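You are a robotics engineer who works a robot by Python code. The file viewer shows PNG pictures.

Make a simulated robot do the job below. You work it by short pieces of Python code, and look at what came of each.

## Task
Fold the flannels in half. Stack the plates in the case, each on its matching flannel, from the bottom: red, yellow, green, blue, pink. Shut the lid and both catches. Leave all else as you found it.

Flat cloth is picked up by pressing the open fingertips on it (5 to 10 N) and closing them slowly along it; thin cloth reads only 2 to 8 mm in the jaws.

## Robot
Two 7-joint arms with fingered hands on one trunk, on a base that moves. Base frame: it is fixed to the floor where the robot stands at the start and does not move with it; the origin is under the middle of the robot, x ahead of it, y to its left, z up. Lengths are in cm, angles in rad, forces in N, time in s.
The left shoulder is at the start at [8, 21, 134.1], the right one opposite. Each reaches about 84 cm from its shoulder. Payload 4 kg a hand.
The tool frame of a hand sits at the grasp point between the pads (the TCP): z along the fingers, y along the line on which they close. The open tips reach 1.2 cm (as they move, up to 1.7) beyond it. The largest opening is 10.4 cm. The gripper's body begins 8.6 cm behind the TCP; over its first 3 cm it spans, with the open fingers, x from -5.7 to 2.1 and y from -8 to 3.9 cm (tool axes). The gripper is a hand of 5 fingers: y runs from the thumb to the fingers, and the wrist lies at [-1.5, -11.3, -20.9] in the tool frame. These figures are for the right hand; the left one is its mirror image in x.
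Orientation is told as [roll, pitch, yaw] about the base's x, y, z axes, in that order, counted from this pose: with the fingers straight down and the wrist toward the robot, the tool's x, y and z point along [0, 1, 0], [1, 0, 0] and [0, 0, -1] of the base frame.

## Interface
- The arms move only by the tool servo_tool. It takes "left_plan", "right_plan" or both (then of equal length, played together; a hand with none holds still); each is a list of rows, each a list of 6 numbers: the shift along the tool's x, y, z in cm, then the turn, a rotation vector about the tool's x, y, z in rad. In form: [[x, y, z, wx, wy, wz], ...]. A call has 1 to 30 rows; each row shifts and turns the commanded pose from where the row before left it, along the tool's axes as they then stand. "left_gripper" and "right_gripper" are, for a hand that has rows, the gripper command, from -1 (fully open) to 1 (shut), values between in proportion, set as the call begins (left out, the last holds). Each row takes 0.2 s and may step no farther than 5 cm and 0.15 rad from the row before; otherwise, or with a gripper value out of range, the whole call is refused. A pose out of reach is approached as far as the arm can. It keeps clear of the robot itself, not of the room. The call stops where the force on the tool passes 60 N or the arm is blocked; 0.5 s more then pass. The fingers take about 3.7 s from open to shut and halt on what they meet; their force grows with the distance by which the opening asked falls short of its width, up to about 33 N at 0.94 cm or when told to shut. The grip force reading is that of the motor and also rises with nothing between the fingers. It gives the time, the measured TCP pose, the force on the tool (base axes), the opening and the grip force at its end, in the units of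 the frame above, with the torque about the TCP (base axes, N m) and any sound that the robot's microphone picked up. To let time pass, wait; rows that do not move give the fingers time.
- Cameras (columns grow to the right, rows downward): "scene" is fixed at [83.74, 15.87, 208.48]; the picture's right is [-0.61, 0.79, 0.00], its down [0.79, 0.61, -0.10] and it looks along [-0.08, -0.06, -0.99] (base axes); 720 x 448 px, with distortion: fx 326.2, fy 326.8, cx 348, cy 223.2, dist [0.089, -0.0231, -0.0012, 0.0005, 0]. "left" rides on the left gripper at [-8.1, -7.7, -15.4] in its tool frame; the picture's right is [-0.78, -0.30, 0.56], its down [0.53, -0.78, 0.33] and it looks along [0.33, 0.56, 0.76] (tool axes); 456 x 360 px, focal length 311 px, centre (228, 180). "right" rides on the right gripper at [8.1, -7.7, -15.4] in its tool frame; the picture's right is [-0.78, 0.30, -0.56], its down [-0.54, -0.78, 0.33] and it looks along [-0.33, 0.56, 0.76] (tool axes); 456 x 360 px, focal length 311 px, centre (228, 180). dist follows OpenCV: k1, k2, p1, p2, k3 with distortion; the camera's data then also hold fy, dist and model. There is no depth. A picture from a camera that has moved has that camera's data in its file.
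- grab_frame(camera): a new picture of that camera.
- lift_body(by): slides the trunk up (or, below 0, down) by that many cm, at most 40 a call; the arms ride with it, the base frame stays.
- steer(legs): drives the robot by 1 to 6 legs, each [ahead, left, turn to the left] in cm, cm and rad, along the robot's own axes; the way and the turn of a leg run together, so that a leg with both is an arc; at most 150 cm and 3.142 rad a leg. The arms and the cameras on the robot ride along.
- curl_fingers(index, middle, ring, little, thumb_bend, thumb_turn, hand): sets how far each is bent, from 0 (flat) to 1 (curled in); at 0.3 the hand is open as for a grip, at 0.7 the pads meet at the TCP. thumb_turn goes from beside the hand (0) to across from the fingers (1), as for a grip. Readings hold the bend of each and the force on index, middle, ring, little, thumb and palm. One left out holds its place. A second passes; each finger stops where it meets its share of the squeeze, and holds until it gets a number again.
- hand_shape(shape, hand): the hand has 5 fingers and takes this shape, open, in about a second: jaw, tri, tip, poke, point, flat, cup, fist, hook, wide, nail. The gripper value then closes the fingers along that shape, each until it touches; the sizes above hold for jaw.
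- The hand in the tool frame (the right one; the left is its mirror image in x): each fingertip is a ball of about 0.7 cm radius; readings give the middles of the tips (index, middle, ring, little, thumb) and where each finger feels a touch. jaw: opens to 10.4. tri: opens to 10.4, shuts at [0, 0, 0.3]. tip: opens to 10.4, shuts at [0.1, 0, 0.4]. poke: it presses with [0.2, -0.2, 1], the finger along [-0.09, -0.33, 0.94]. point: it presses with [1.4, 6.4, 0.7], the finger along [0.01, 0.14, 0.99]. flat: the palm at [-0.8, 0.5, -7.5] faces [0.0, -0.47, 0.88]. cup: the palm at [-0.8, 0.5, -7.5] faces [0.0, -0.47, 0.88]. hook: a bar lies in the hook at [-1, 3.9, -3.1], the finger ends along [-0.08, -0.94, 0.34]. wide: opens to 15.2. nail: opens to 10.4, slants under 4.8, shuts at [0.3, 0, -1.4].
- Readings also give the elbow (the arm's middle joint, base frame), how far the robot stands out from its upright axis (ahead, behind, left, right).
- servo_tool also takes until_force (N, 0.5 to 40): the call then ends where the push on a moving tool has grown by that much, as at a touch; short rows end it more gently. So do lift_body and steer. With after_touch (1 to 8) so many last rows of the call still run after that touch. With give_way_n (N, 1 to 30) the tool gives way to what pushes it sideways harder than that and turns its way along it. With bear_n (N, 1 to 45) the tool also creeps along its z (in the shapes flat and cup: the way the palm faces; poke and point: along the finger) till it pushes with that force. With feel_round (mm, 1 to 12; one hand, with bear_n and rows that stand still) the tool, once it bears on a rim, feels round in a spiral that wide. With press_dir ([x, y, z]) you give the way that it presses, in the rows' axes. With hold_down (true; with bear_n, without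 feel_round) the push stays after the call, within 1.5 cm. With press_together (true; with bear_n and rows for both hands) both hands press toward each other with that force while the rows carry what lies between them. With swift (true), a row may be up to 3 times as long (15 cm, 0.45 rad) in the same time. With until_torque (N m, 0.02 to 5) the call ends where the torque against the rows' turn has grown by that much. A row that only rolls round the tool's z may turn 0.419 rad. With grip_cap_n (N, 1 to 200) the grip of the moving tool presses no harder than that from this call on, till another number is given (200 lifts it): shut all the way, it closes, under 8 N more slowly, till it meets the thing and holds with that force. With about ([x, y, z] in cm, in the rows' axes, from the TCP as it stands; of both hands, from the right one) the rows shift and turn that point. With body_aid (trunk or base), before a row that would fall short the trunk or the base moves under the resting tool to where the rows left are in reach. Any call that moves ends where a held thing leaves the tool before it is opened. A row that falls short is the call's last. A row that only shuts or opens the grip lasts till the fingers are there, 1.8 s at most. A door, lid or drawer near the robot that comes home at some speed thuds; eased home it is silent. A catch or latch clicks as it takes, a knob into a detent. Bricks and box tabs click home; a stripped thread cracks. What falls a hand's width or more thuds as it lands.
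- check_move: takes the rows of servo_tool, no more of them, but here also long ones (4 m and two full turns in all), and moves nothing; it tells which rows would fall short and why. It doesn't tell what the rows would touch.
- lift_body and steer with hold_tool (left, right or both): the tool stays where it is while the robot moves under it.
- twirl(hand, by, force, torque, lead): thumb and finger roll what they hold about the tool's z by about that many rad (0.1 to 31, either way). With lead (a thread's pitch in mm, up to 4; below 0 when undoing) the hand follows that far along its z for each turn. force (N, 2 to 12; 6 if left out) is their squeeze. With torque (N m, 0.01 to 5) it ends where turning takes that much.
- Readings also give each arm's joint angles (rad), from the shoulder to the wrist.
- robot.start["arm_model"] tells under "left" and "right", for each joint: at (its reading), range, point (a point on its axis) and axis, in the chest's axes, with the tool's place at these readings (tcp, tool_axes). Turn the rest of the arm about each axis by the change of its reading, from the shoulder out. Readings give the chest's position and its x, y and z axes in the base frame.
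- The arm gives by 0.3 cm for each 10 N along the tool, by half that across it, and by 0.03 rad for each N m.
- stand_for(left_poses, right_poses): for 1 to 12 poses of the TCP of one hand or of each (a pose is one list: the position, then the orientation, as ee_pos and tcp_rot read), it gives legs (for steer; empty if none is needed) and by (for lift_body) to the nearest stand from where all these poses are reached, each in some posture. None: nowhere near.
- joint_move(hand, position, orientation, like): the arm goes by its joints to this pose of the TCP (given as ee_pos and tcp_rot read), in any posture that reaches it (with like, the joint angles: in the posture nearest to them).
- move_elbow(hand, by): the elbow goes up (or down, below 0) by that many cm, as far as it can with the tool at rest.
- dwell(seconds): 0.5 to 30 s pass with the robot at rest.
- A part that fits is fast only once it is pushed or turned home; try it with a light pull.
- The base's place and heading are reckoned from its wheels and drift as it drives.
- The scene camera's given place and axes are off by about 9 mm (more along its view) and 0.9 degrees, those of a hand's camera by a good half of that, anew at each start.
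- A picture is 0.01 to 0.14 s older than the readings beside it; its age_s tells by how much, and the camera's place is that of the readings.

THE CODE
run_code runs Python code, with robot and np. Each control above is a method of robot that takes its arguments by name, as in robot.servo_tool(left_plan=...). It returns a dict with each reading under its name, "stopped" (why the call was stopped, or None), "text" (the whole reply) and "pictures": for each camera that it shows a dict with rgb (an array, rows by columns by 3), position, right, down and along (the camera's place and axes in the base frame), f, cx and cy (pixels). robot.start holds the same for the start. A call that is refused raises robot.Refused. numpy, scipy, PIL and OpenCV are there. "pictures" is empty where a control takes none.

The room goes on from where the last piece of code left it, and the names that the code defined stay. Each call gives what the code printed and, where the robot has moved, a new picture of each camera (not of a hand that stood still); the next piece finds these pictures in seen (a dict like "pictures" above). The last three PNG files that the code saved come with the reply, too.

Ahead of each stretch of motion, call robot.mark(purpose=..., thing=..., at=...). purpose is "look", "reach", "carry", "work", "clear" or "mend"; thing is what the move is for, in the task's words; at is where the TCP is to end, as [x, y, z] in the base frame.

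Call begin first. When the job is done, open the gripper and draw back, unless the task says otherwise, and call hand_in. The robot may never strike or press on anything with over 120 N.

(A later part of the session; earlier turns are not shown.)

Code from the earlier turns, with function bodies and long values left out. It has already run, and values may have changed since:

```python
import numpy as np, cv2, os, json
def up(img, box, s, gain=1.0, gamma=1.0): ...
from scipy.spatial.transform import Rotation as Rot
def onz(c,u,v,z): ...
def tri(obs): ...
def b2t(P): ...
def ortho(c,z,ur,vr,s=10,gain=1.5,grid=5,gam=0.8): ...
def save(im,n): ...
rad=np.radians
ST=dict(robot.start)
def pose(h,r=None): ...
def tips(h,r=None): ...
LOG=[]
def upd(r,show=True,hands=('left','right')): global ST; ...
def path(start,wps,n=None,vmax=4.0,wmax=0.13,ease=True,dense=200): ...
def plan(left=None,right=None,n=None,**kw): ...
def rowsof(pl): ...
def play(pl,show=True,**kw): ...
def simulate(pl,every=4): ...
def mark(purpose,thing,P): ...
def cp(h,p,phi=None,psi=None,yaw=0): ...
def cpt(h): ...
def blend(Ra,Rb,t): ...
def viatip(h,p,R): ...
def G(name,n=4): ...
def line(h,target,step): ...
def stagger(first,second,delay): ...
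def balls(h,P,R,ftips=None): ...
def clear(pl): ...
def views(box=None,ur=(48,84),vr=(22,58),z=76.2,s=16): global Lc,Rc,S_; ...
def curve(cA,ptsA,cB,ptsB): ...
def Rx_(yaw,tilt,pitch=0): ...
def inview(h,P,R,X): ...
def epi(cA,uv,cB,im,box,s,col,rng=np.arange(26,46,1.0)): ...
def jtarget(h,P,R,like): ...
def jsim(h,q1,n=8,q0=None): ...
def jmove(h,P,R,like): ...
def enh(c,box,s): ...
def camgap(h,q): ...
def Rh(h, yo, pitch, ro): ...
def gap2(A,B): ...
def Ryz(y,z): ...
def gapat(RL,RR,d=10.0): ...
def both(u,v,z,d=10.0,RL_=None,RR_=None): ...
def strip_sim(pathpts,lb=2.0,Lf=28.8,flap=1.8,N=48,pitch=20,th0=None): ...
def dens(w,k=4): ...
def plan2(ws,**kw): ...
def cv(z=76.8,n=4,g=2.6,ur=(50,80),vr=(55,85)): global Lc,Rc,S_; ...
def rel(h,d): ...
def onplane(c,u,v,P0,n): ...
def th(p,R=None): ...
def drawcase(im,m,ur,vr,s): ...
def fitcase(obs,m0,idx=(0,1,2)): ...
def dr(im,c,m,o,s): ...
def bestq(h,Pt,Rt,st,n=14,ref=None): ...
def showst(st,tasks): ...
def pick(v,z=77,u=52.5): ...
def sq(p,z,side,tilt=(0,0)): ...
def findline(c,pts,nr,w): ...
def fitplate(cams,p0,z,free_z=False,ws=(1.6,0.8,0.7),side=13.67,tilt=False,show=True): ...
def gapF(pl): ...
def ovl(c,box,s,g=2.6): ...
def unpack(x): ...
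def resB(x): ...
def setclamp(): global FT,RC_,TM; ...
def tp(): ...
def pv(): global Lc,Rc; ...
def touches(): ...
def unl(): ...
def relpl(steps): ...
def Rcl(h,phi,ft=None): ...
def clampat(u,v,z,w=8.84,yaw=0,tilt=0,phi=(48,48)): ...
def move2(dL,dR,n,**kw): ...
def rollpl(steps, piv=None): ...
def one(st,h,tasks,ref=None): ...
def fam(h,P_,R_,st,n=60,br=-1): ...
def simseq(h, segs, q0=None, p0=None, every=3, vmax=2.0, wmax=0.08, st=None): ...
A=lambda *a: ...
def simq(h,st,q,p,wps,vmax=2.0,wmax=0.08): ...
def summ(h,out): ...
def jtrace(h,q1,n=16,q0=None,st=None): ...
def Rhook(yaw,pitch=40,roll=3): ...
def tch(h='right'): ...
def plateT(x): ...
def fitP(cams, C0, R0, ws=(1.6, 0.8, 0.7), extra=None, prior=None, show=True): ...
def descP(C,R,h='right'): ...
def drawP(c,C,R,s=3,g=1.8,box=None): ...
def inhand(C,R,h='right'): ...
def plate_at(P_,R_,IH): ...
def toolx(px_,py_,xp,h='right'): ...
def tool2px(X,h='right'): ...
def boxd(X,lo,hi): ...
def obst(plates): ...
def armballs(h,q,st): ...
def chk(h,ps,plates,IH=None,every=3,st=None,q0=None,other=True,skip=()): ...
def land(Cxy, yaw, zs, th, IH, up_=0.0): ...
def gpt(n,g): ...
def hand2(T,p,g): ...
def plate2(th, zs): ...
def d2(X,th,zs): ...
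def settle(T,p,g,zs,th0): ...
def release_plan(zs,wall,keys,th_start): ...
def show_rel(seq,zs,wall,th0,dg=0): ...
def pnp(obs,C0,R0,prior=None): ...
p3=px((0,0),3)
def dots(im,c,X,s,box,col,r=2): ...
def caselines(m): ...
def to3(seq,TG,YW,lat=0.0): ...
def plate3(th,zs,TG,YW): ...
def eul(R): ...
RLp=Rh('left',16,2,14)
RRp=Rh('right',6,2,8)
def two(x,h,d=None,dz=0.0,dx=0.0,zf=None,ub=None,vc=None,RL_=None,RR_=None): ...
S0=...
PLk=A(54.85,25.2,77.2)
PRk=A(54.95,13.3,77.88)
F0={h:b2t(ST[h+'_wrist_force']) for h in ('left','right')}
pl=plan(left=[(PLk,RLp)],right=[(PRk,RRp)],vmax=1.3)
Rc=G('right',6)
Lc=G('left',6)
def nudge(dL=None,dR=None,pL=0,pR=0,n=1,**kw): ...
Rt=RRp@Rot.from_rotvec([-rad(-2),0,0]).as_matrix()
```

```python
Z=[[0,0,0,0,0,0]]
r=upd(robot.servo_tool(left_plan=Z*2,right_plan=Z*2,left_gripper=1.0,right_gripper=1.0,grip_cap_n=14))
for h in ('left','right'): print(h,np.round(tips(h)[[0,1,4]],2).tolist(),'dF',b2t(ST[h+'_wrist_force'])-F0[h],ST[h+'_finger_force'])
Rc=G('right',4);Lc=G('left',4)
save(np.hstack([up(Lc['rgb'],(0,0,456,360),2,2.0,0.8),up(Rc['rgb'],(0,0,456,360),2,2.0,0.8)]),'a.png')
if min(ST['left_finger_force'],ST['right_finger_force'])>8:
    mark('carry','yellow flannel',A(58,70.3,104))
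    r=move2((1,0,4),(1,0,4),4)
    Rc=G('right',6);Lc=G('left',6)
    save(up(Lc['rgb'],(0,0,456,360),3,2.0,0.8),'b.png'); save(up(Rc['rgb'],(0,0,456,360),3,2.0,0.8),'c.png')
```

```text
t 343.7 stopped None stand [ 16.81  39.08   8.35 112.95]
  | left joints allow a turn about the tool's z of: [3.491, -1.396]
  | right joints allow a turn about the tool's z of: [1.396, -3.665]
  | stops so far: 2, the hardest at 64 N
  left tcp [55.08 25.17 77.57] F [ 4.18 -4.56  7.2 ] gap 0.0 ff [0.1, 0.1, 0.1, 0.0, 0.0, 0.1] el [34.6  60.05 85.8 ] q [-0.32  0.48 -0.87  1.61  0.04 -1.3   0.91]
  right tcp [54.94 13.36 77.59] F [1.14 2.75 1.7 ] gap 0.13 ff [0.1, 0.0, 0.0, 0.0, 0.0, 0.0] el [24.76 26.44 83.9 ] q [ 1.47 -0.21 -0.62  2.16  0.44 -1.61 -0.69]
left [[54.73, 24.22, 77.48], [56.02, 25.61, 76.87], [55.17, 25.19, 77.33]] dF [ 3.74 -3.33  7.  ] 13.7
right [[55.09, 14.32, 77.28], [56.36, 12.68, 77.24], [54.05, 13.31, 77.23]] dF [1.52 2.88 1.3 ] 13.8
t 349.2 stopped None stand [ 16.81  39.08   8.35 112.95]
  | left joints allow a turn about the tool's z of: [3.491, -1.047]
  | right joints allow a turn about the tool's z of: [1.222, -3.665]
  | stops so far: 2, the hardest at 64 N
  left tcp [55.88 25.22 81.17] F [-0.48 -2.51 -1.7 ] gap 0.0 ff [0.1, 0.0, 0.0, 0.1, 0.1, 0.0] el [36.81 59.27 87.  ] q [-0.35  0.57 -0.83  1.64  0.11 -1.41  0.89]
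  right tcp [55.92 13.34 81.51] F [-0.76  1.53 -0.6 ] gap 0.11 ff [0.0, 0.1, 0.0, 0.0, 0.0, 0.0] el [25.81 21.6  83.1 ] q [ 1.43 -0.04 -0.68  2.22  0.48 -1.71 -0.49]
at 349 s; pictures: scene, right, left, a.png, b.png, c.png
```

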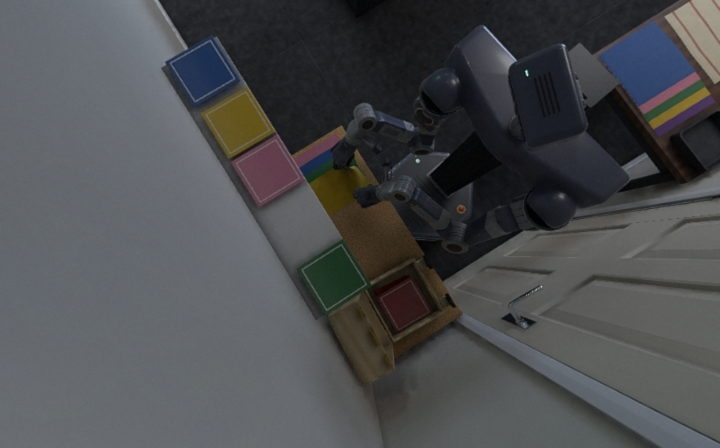

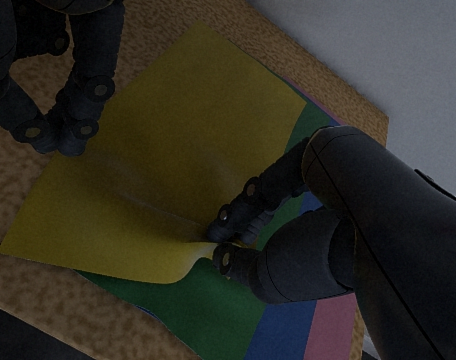

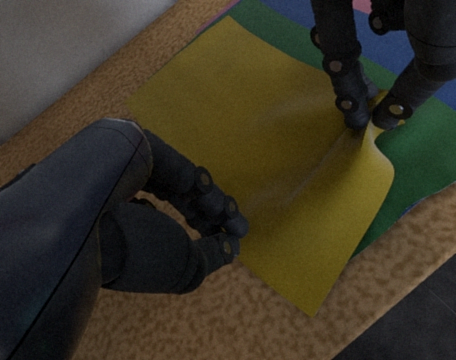

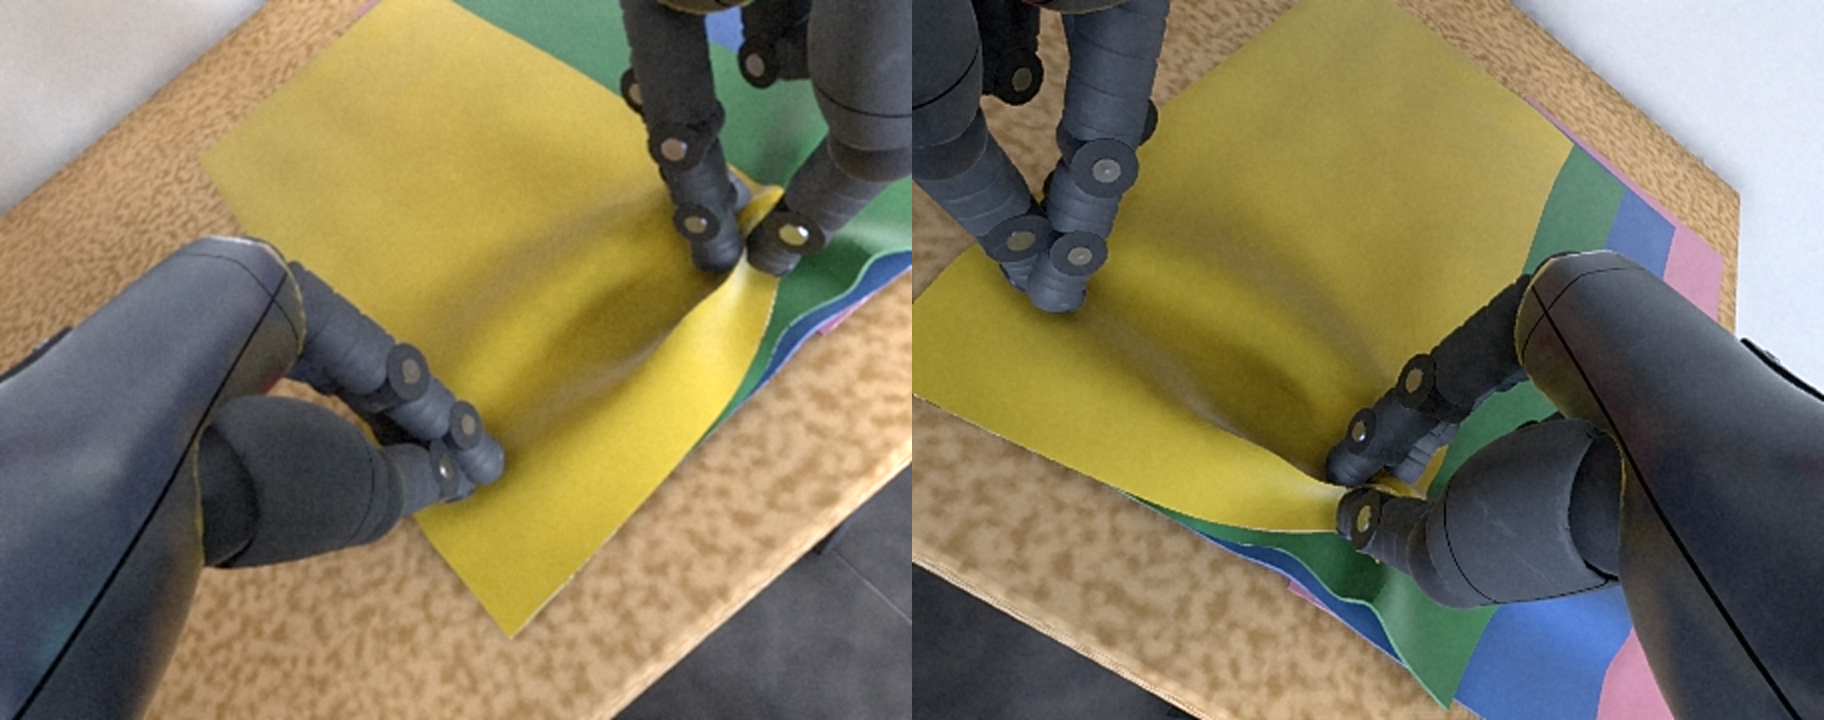

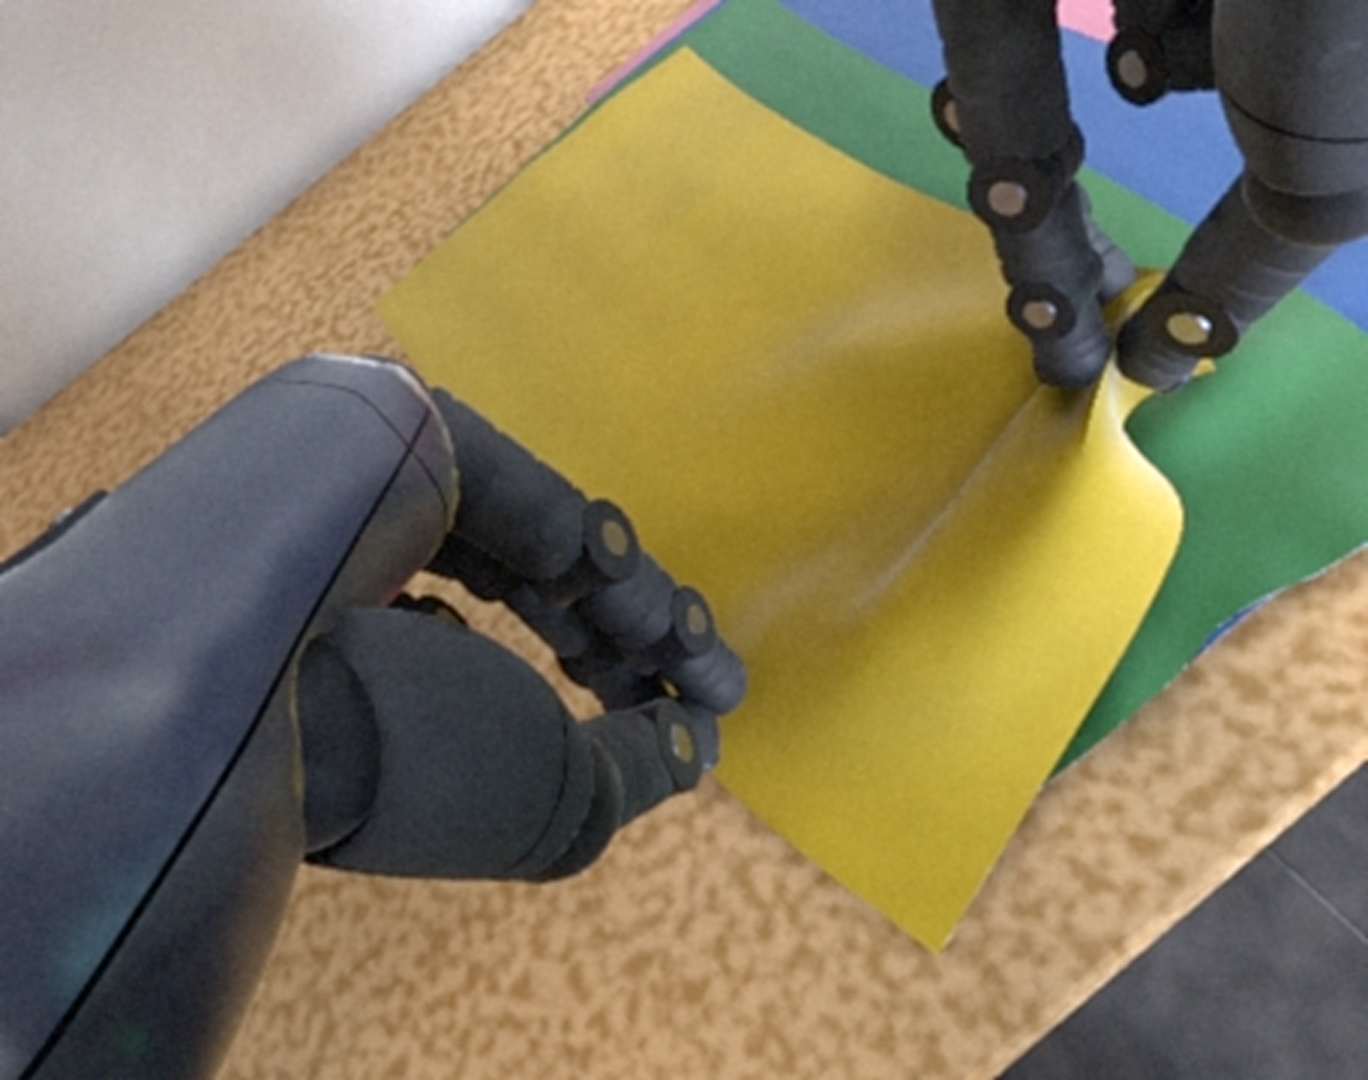

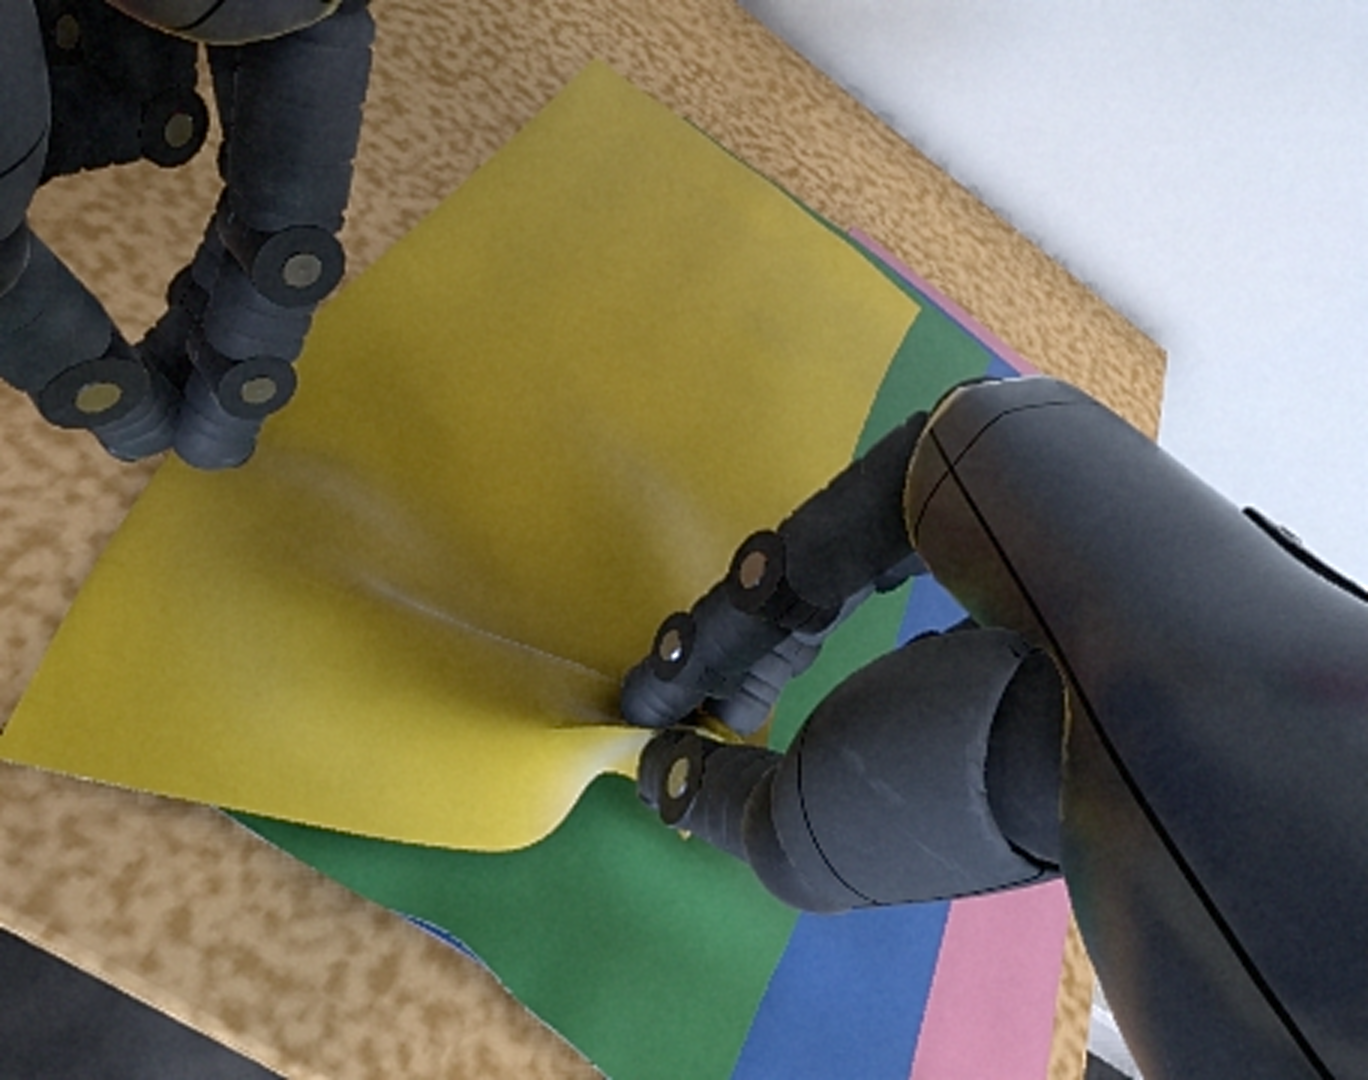

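```python
S_=G('scene',6)
save(np.hstack([ortho(c,76.3,(44,86),(4,34),20,2.0) for c in (Lc,Rc,S_)]),'a.png')
print(tips('left')[[0,1,4]],tips('right')[[0,1,4]],ST['left_fingertips'],ST['right_fingertips'])
print('corner',b2t(onz(Lc,*p3(938,950),76.3)),b2t(onz(Rc,*p3(0,755),76.3)))
```

```text
[[55.91 24.27 80.95]
 [56.58 25.82 80.43]
 [55.47 25.41 80.78]] [[56.09 14.23 81.27]
 [57.06 12.56 81.22]
 [55.04 13.29 81.15]] [[-0.83, 0.3, 0.43], [0.92, 0.5, 0.53], [2.45, -0.64, -5.8], [3.56, -0.77, -6.4], [0.15, -0.45, 0.37]] [[0.83, 0.26, 0.36], [-0.93, 1.05, 0.18], [-2.5, -0.4, -6.51], [-3.71, -0.51, -7.05], [0.0, -0.89, 0.35]]
corner [49.82 24.14 76.3 ] [49.92 24.18 76.3 ]
at 349 s; pictures: a.png
```

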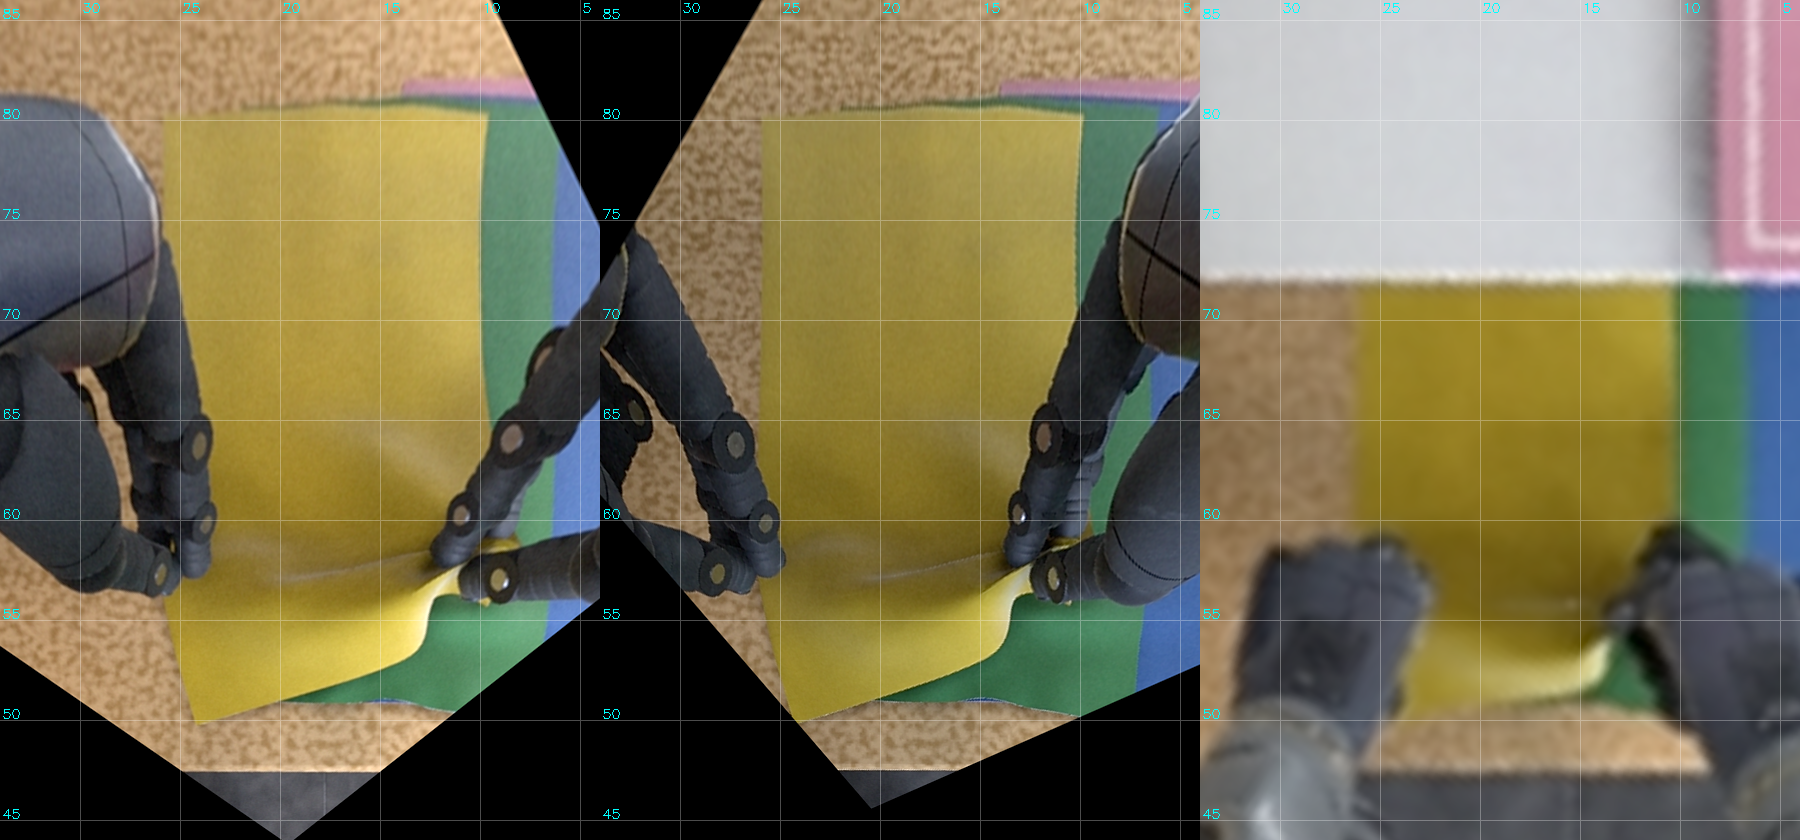

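```python
PR_,RR_=pose('right')
for rr in ((10,2,21),(12,2,26),(12,10,26)):
    print(rr,[(lo,round(gap2(balls('left',A(52.95,23.65,77.1),Rh('left',*lo)),balls('right',PR_,Rh('right',*rr))),1)) for lo in ((-5,3,8),(-5,12,8),(-5,3,12),(-5,12,12),(0,3,8),(0,12,8))])
```

```text
(10, 2, 21) [((-5, 3, 8), np.float64(2.4)), ((-5, 12, 8), np.float64(4.7)), ((-5, 3, 12), np.float64(2.9)), ((-5, 12, 12), np.float64(5.0)), ((0, 3, 8), np.float64(3.0)), ((0, 12, 8), np.float64(5.4))]
(12, 2, 26) [((-5, 3, 8), np.float64(3.7)), ((-5, 12, 8), np.float64(5.7)), ((-5, 3, 12), np.float64(4.3)), ((-5, 12, 12), np.float64(6.3)), ((0, 3, 8), np.float64(4.4)), ((0, 12, 8), np.float64(6.6))]
(12, 10, 26) [((-5, 3, 8), np.float64(2.6)), ((-5, 12, 8), np.float64(4.0)), ((-5, 3, 12), np.float64(3.5)), ((-5, 12, 12), np.float64(4.7)), ((0, 3, 8), np.float64(3.3)), ((0, 12, 8), np.float64(4.9))]
at 349 s; pictures: none, as the robot has not moved
```

```python
PLk=A(52.95,23.65,77.23); RLk=Rh('left',-5,3,7)
mark('mend','yellow flannel',PLk)
pl_=path(pose('left'),[(A(53.6,24.0,80.6),blend(pose('left')[1],RLk,0.8)),(PLk+[0,0,2.0],RLk),(PLk,RLk)],n=13,vmax=1.0)
pr=path(pose('right'),[(PR_,Rh('right',10,2,20))],n=6,ease=False); pr+=[pr[-1]]*(len(pl_)-len(pr))
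pl={'left':pl_,'right':pr}; print(clear(pl))
F0L=b2t(ST['left_wrist_force'])
r=play(pl,left_gripper=-0.08)
print(np.round(tips('left')[[0,1,4]],2).tolist(),'dF',b2t(ST['left_wrist_force'])-F0L,tch('left'))
Rc=G('right',1);Lc=G('left',1)
save(np.hstack([up(Lc['rgb'],(0,0,456,360),2,2.0,0.8),up(Rc['rgb'],(0,0,456,360),2,2.0,0.8)]),'a.png')
```

```text
[1.3 1.3 1.  0.8 0.5 0.5 0.4 0.4 0.7 1.1 1.5 1.8 2. ]
t 352.4 stopped None stand [ 16.81  39.08   8.35 112.96]
  | left joints allow a turn about the tool's z of: [4.189, -0.873]
  | right joints allow a turn about the tool's z of: [1.222, -3.316]
  | stops so far: 2, the hardest at 64 N
  left tcp [52.93 23.63 77.35] F [-0.18 -3.36  3.9 ] gap 5.57 ff [0.0, 0.1, 0.0, 0.1, 3.5, 0.0] el [36.33 54.82 87.3 ] q [-0.63  0.59 -0.87  1.47 -0.22 -1.64  1.4 ]
  right tcp [55.91 13.23 81.59] F [0.05 2.25 0.4 ] gap 0.08 ff [0.0, 0.0, 0.0, 0.0, 0.0, 0.1] el [26.83 18.57 82.9 ] q [ 1.48  0.07 -0.61  2.07  0.79 -1.8  -0.47]
[[56.54, 23.05, 77.23], [56.39, 24.74, 76.99], [49.23, 23.25, 76.88]] dF [ 0.3  -0.85  5.6 ] [None, None, None, None, [49.01, 23.71, 75.99]]
at 352 s; pictures: scene, right, left, a.png
```

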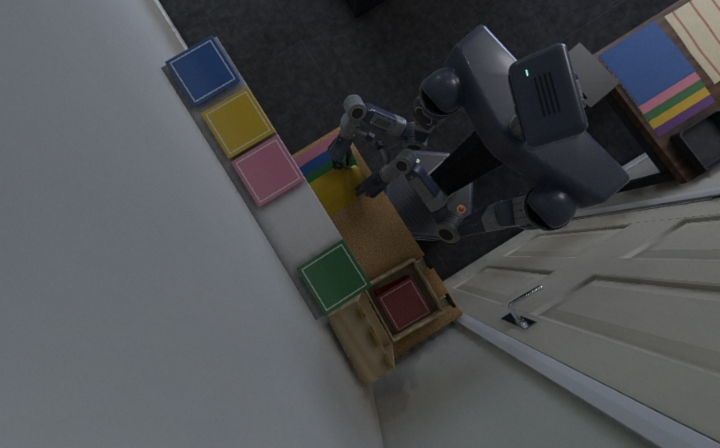

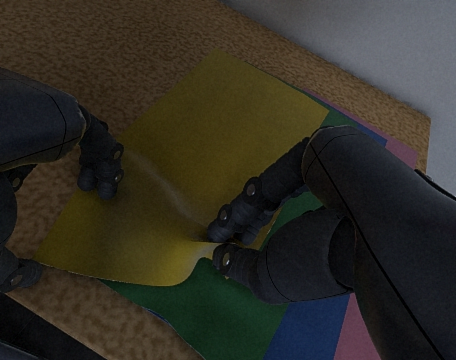

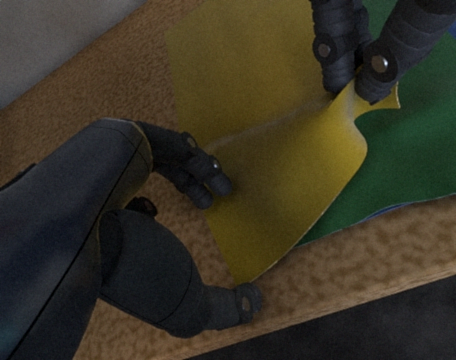

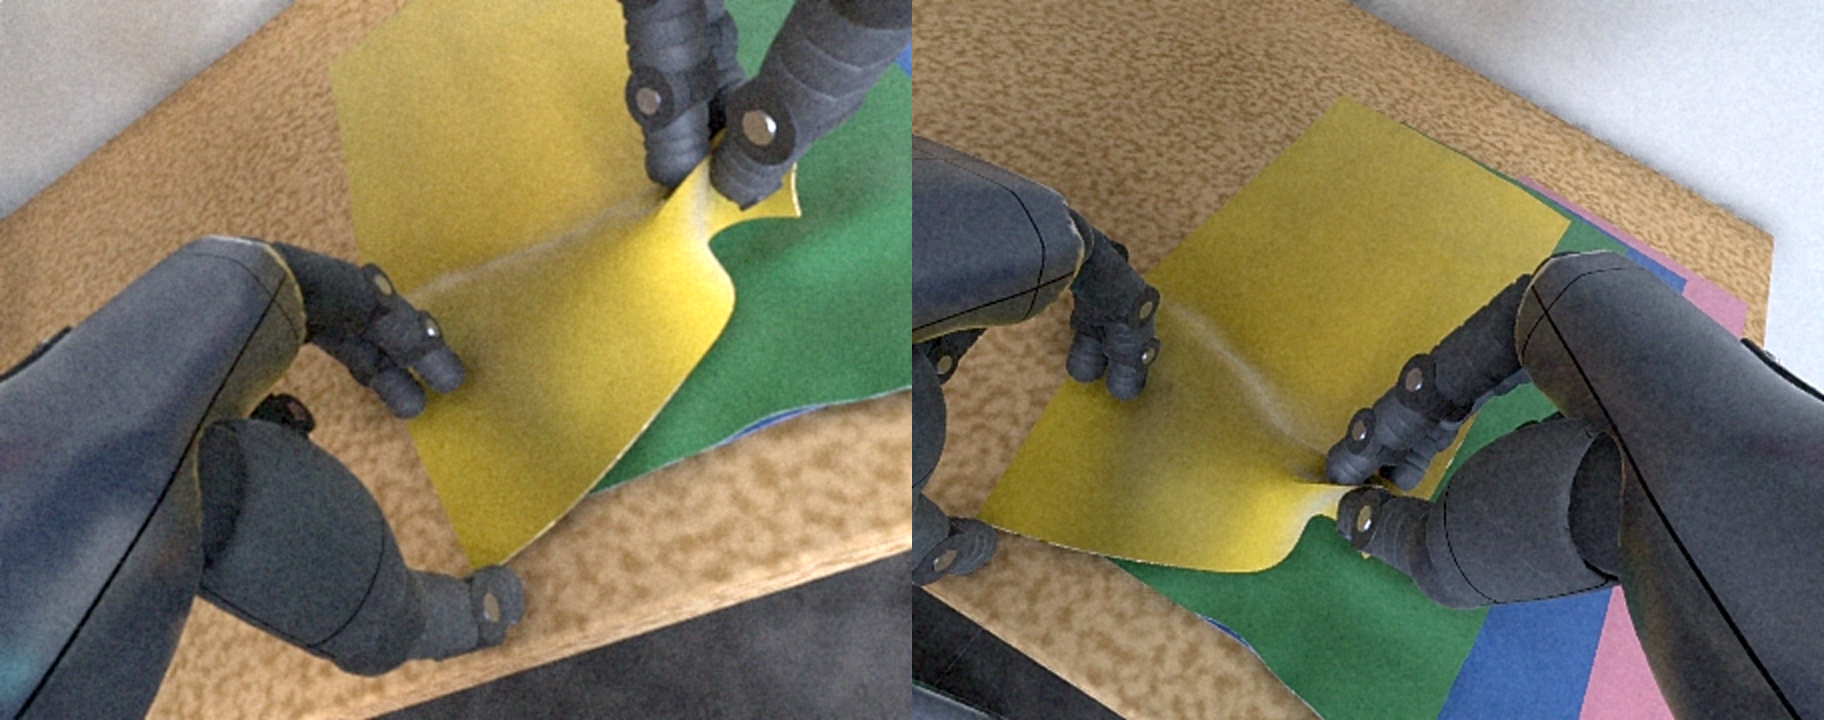

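```python
P_,R_=pose('left'); ps=[]
for i,p in enumerate((0,0.2,0.5,0.9,1.4,2.0,2.8,3.9,5.3,7.0,8.0,8.0)):
    ps.append((P_+A(0,-0.2*min(i/8,1),-0.08),R_@Rot.from_rotvec([-rad(p),0,0]).as_matrix()))
r=play({'left':ps},left_gripper=1.0,grip_cap_n=14)
print(np.round(tips('left')[[0,1,4]],2).tolist(),'dF',b2t(ST['left_wrist_force'])-F0L,ST['left_finger_force'],ST['left_fingertips'])
Rc=G('right',1);Lc=G('left',1)
save(np.hstack([up(Lc['rgb'],(0,0,456,360),2,2.0,0.8),up(Rc['rgb'],(0,0,456,360),2,2.0,0.8)]),'a.png')
```

```text
t 357.7 stopped None stand [ 16.81  39.09   8.35 112.98]
  | left joints allow a turn about the tool's z of: [4.363, -2.094]
  | stops so far: 2, the hardest at 64 N
  left tcp [52.91 23.48 77.45] F [-1.08  0.04  5.5 ] gap 0.08 ff [0.1, 0.1, 0.0, 0.0, 0.0, 0.1] el [35.98 54.91 87.1 ] q [-0.64  0.57 -0.95  1.47 -0.36 -1.63  1.49]
[[52.66, 22.67, 77.34], [52.37, 24.55, 77.06], [51.54, 23.17, 76.99]] dF [-0.59  2.55  7.2 ] 13.8 [[-0.77, -0.35, 0.14], [1.15, -0.49, 0.16], [2.56, -0.43, -6.66], [3.72, -0.45, -7.09], [-0.14, -1.46, 0.21]]
at 358 s; pictures: scene, left, a.png
```

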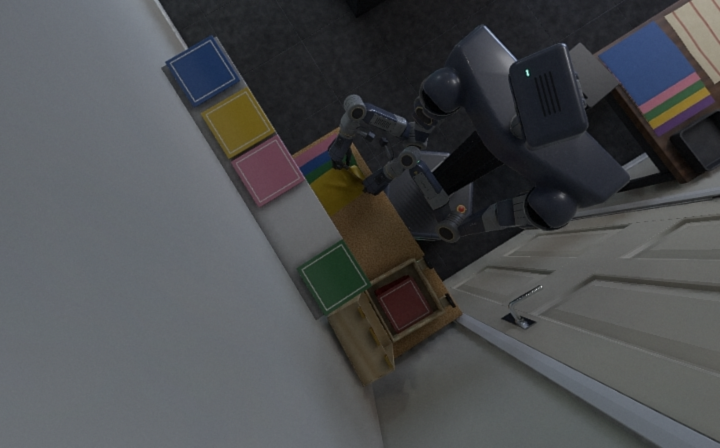

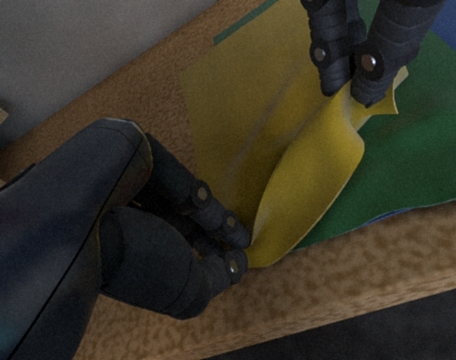

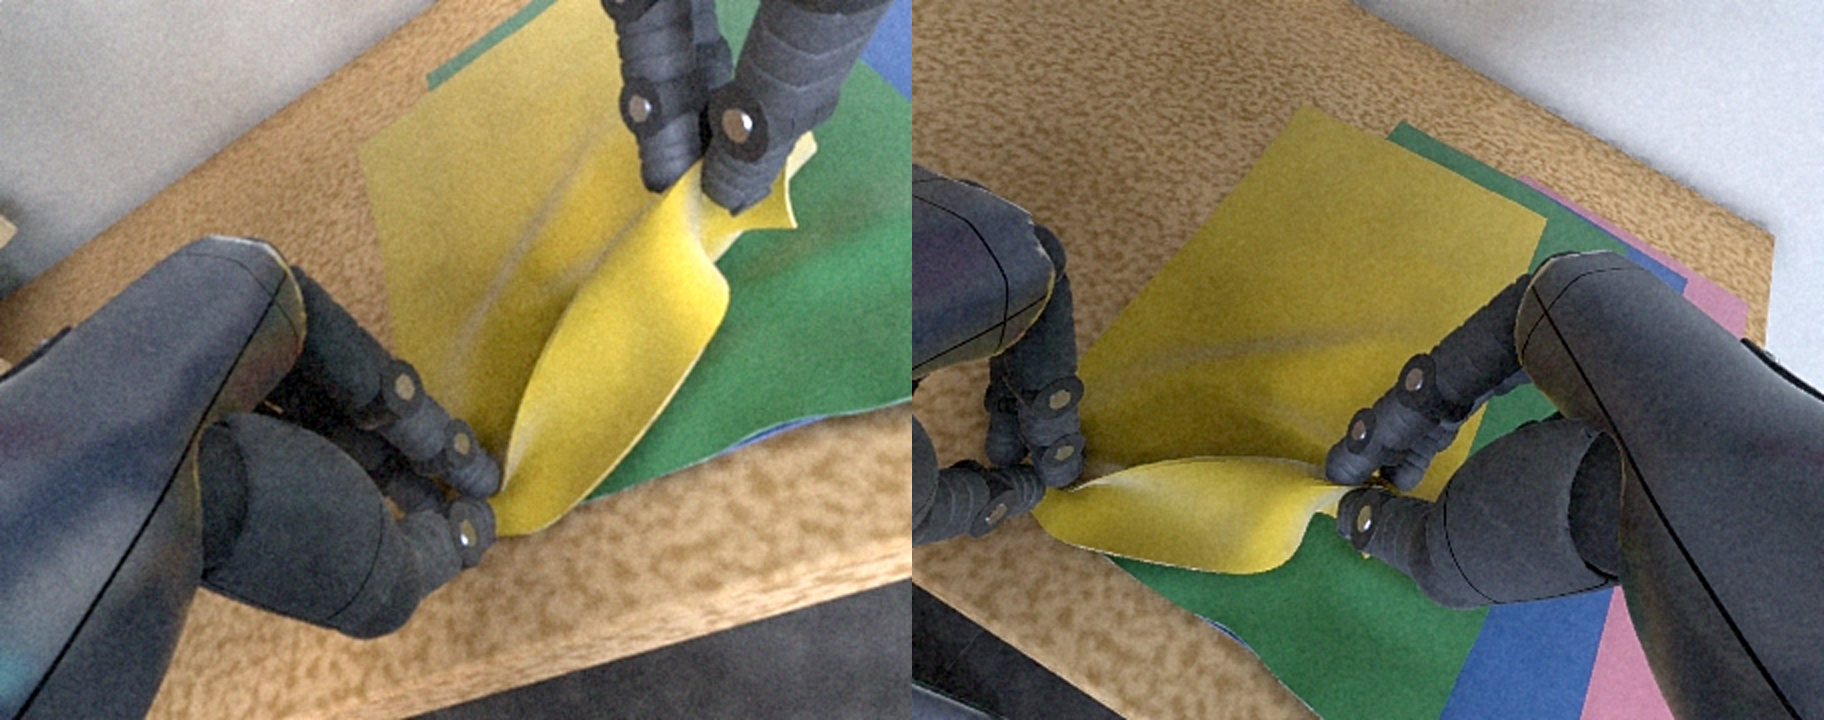

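```python
mark('carry','yellow flannel',A(58,70.3,104))
pl=plan(left=[(A(54,24.3,81.5),Rh('left',-2,12,6)),(A(56.5,26.0,86),Rh('left',2,12,5))],right=[(A(56.2,13.5,83.3),Rh('right',10,6,20)),(A(56.8,13.9,86),Rh('right',10,12,21))],vmax=1.5); print(clear(pl))
r=play(pl)
print(ST['left_fingertips'])
Rc=G('right',1);Lc=G('left',1)
save(np.hstack([up(Lc['rgb'],(0,0,456,360),2,2.0,0.8),up(Rc['rgb'],(0,0,456,360),2,2.0,0.8)]),'a.png')
```

```text
[3.5 3.  2.4 1.8 1.4 1.2 1.3 1.5 1.7]
t 360.0 stopped None stand [ 16.81  39.08   8.35 112.97]
  | left joints allow a turn about the tool's z of: [4.189, -2.443]
  | right joints allow a turn about the tool's z of: [1.222, -3.316]
  | stops so far: 2, the hardest at 64 N
  left tcp [56.51 25.96 85.75] F [ 1.42 -3.95 -0.6 ] gap 0.0 ff [0.0, 0.0, 0.0, 0.1, 0.0, 0.0] el [39.01 55.93 88.9 ] q [-0.51  0.68 -0.92  1.66 -0.25 -1.7   1.18]
  right tcp [56.83 13.91 85.99] F [0.99 1.1  0.5 ] gap 0.06 ff [0.0, 0.0, 0.1, 0.0, 0.0, 0.0] el [26.92 18.6  82.9 ] q [ 1.5   0.07 -0.56  2.15  0.95 -1.77 -0.47]
[[-0.79, -0.46, 0.24], [0.83, -0.37, 0.28], [2.56, -0.43, -6.66], [3.72, -0.45, -7.09], [-0.14, -1.58, 0.13]]
at 360 s; pictures: scene, right, left, a.png
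```

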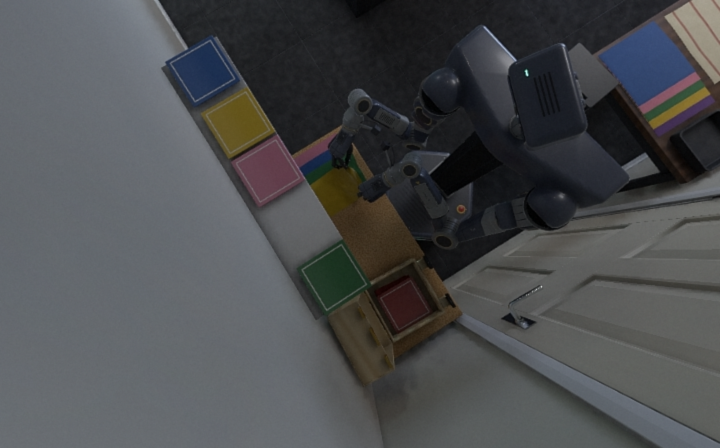

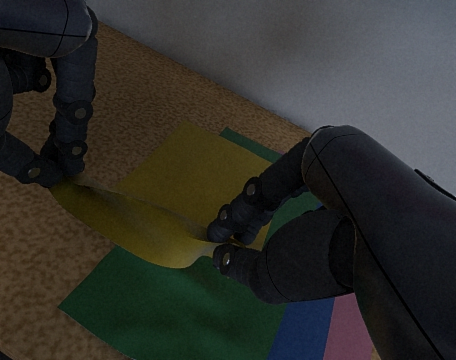

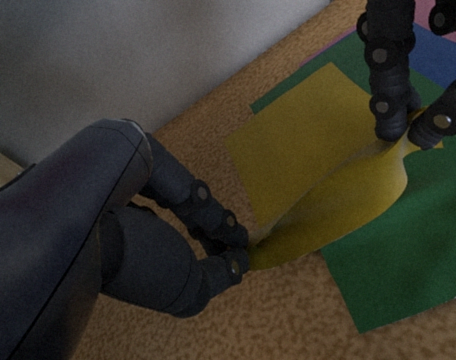

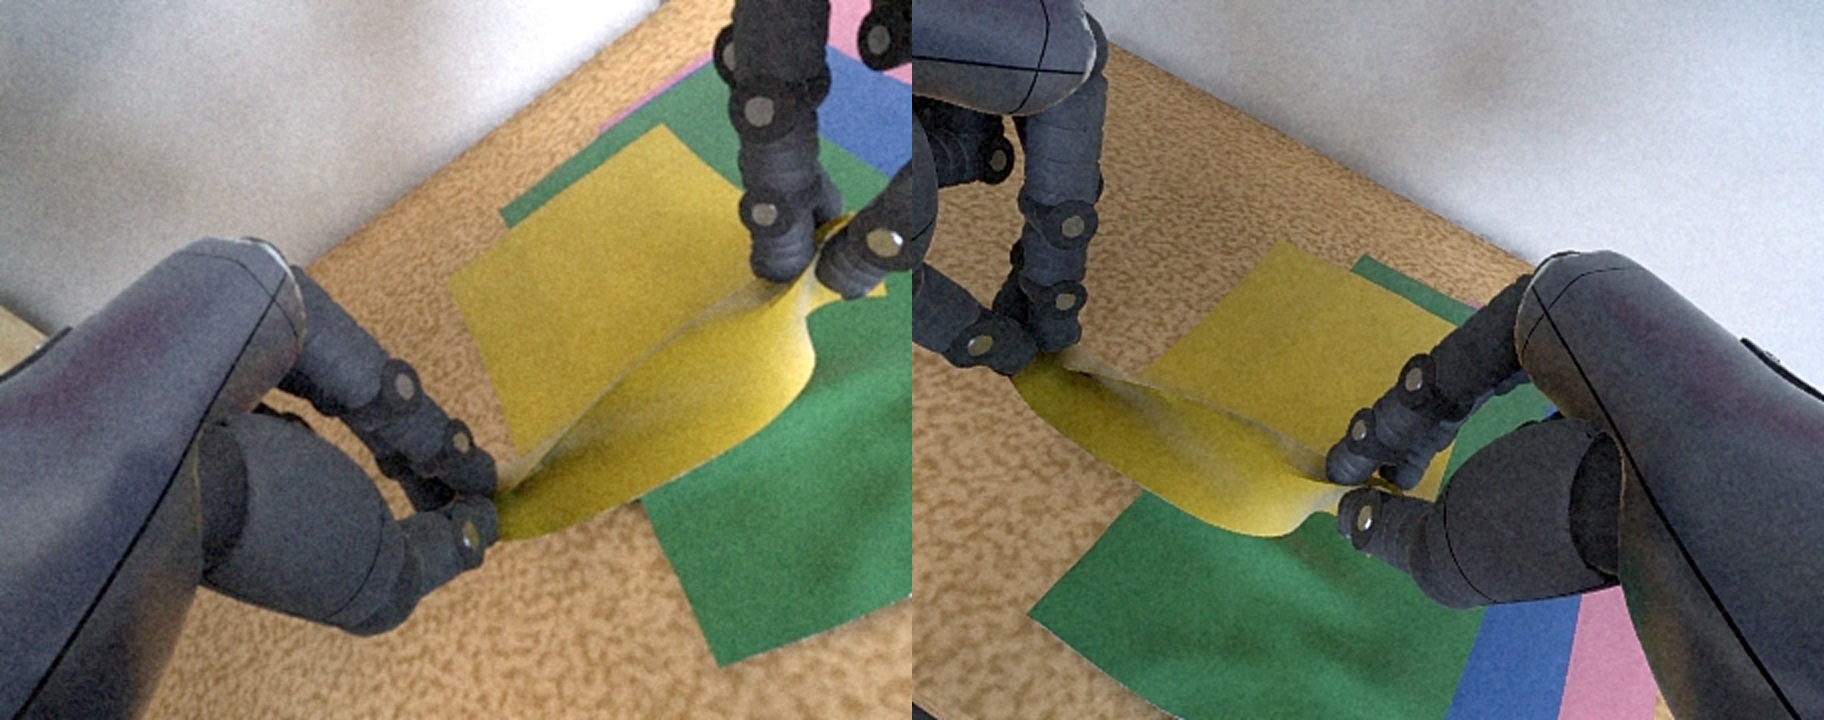

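```python
r=upd(robot.lift_body(by=18),show=False)
DD=12.0; UB=57.6; VC=70.3; ZF=78.65; RL=Rh('left',2,20,4); RR=Rh('right',10,20,21)
pl=plan2([two(0,31.5,vc=25,RL_=Rh('left',2,17,4),RR_=Rh('right',10,17,21)),two(0,33.5,vc=42)],vmax=3.0); print(clear(pl)); simulate(pl,6)
c=robot.check_move(**rowsof(pl))['text']; print(c[:60])
if c.startswith('every'): r=play(pl)
Rc=G('right',2);Lc=G('left',2);S_=G('scene',2)
save(up(Lc['rgb'],(0,0,456,360),3,2.0,0.8),'b.png'); save(up(Rc['rgb'],(0,0,456,360),3,2.0,0.8),'c.png'); save(up(S_['rgb'],(280,120,480,340),5,1.8,0.8),'a.png')
```

```text
[1.7 1.6 1.6 1.5 1.5 1.6 1.6 1.7 1.7 1.7 1.7]
left 0 tcp [ 56.71  26.38 104.51] el [ 39.21  56.11 107.09] wr [ 41.29  30.24 122.27] q [-0.49  0.69 -0.92  1.67 -0.23 -1.7   1.16] err 0.000
left 6 tcp [ 57.6   39.36 111.74] el [ 37.32  62.84 105.45] wr [ 40.31  42.92 127.77] q [-0.12  0.59 -0.94  2.11 -0.24 -1.79  0.84] err 0.000
left 10 tcp [ 57.6   48.   112.15] el [ 31.19  66.2  103.02] wr [ 39.95  51.57 127.78] q [ 0.22  0.41 -0.93  2.3  -0.15 -1.67  0.57] err 0.000
right 0 tcp [ 57.    14.32 104.78] el [ 26.75  17.96 100.98] wr [ 43.58   2.95 120.87] q [ 1.53  0.09 -0.62  2.15  0.96 -1.75 -0.43] err 0.000
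right 6 tcp [ 57.6   27.44 111.74] el [ 26.29  18.63 100.98] wr [ 42.58  15.76 126.09] q [ 1.24  0.04 -0.87  2.47  0.63 -1.58  0.01] err 0.000
right 10 tcp [ 57.6   36.   112.15] el [ 27.34  17.   101.03] wr [ 42.25  24.26 126.11] q [ 0.94  0.07 -1.15  2.46  0.17 -1.44  0.35] err 0.000
every row is in reach
left fingertips at the last pose, as n
t 366.8 stopped None stand [ 16.81  39.08   8.35 131.  ]
  | left joints allow a turn about the tool's z of: [4.538, -0.524]
  | right joints allow a turn about the tool's z of: [0.698, -4.538]
  | stops so far: 2, the hardest at 64 N
  left tcp [ 57.43  47.96 112.19] F [ 1.24 -3.17  0.1 ] gap 0.0 ff [0.0, 0.0, 0.1, 0.1, 0.0, 0.0] el [ 30.91  65.72 102.8 ] q [ 0.19  0.39 -0.92  2.32 -0.18 -1.68  0.56]
  right tcp [ 57.51  36.1  112.24] F [1.34 1.01 0.7 ] gap 0.06 ff [0.0, 0.1, 0.2, 0.1, 0.0, 0.0] el [ 26.99  17.56 101.  ] q [ 0.89  0.05 -1.1   2.48  0.15 -1.45  0.34]
at 367 s; pictures: scene, right, left, b.png, c.png, a.png
```

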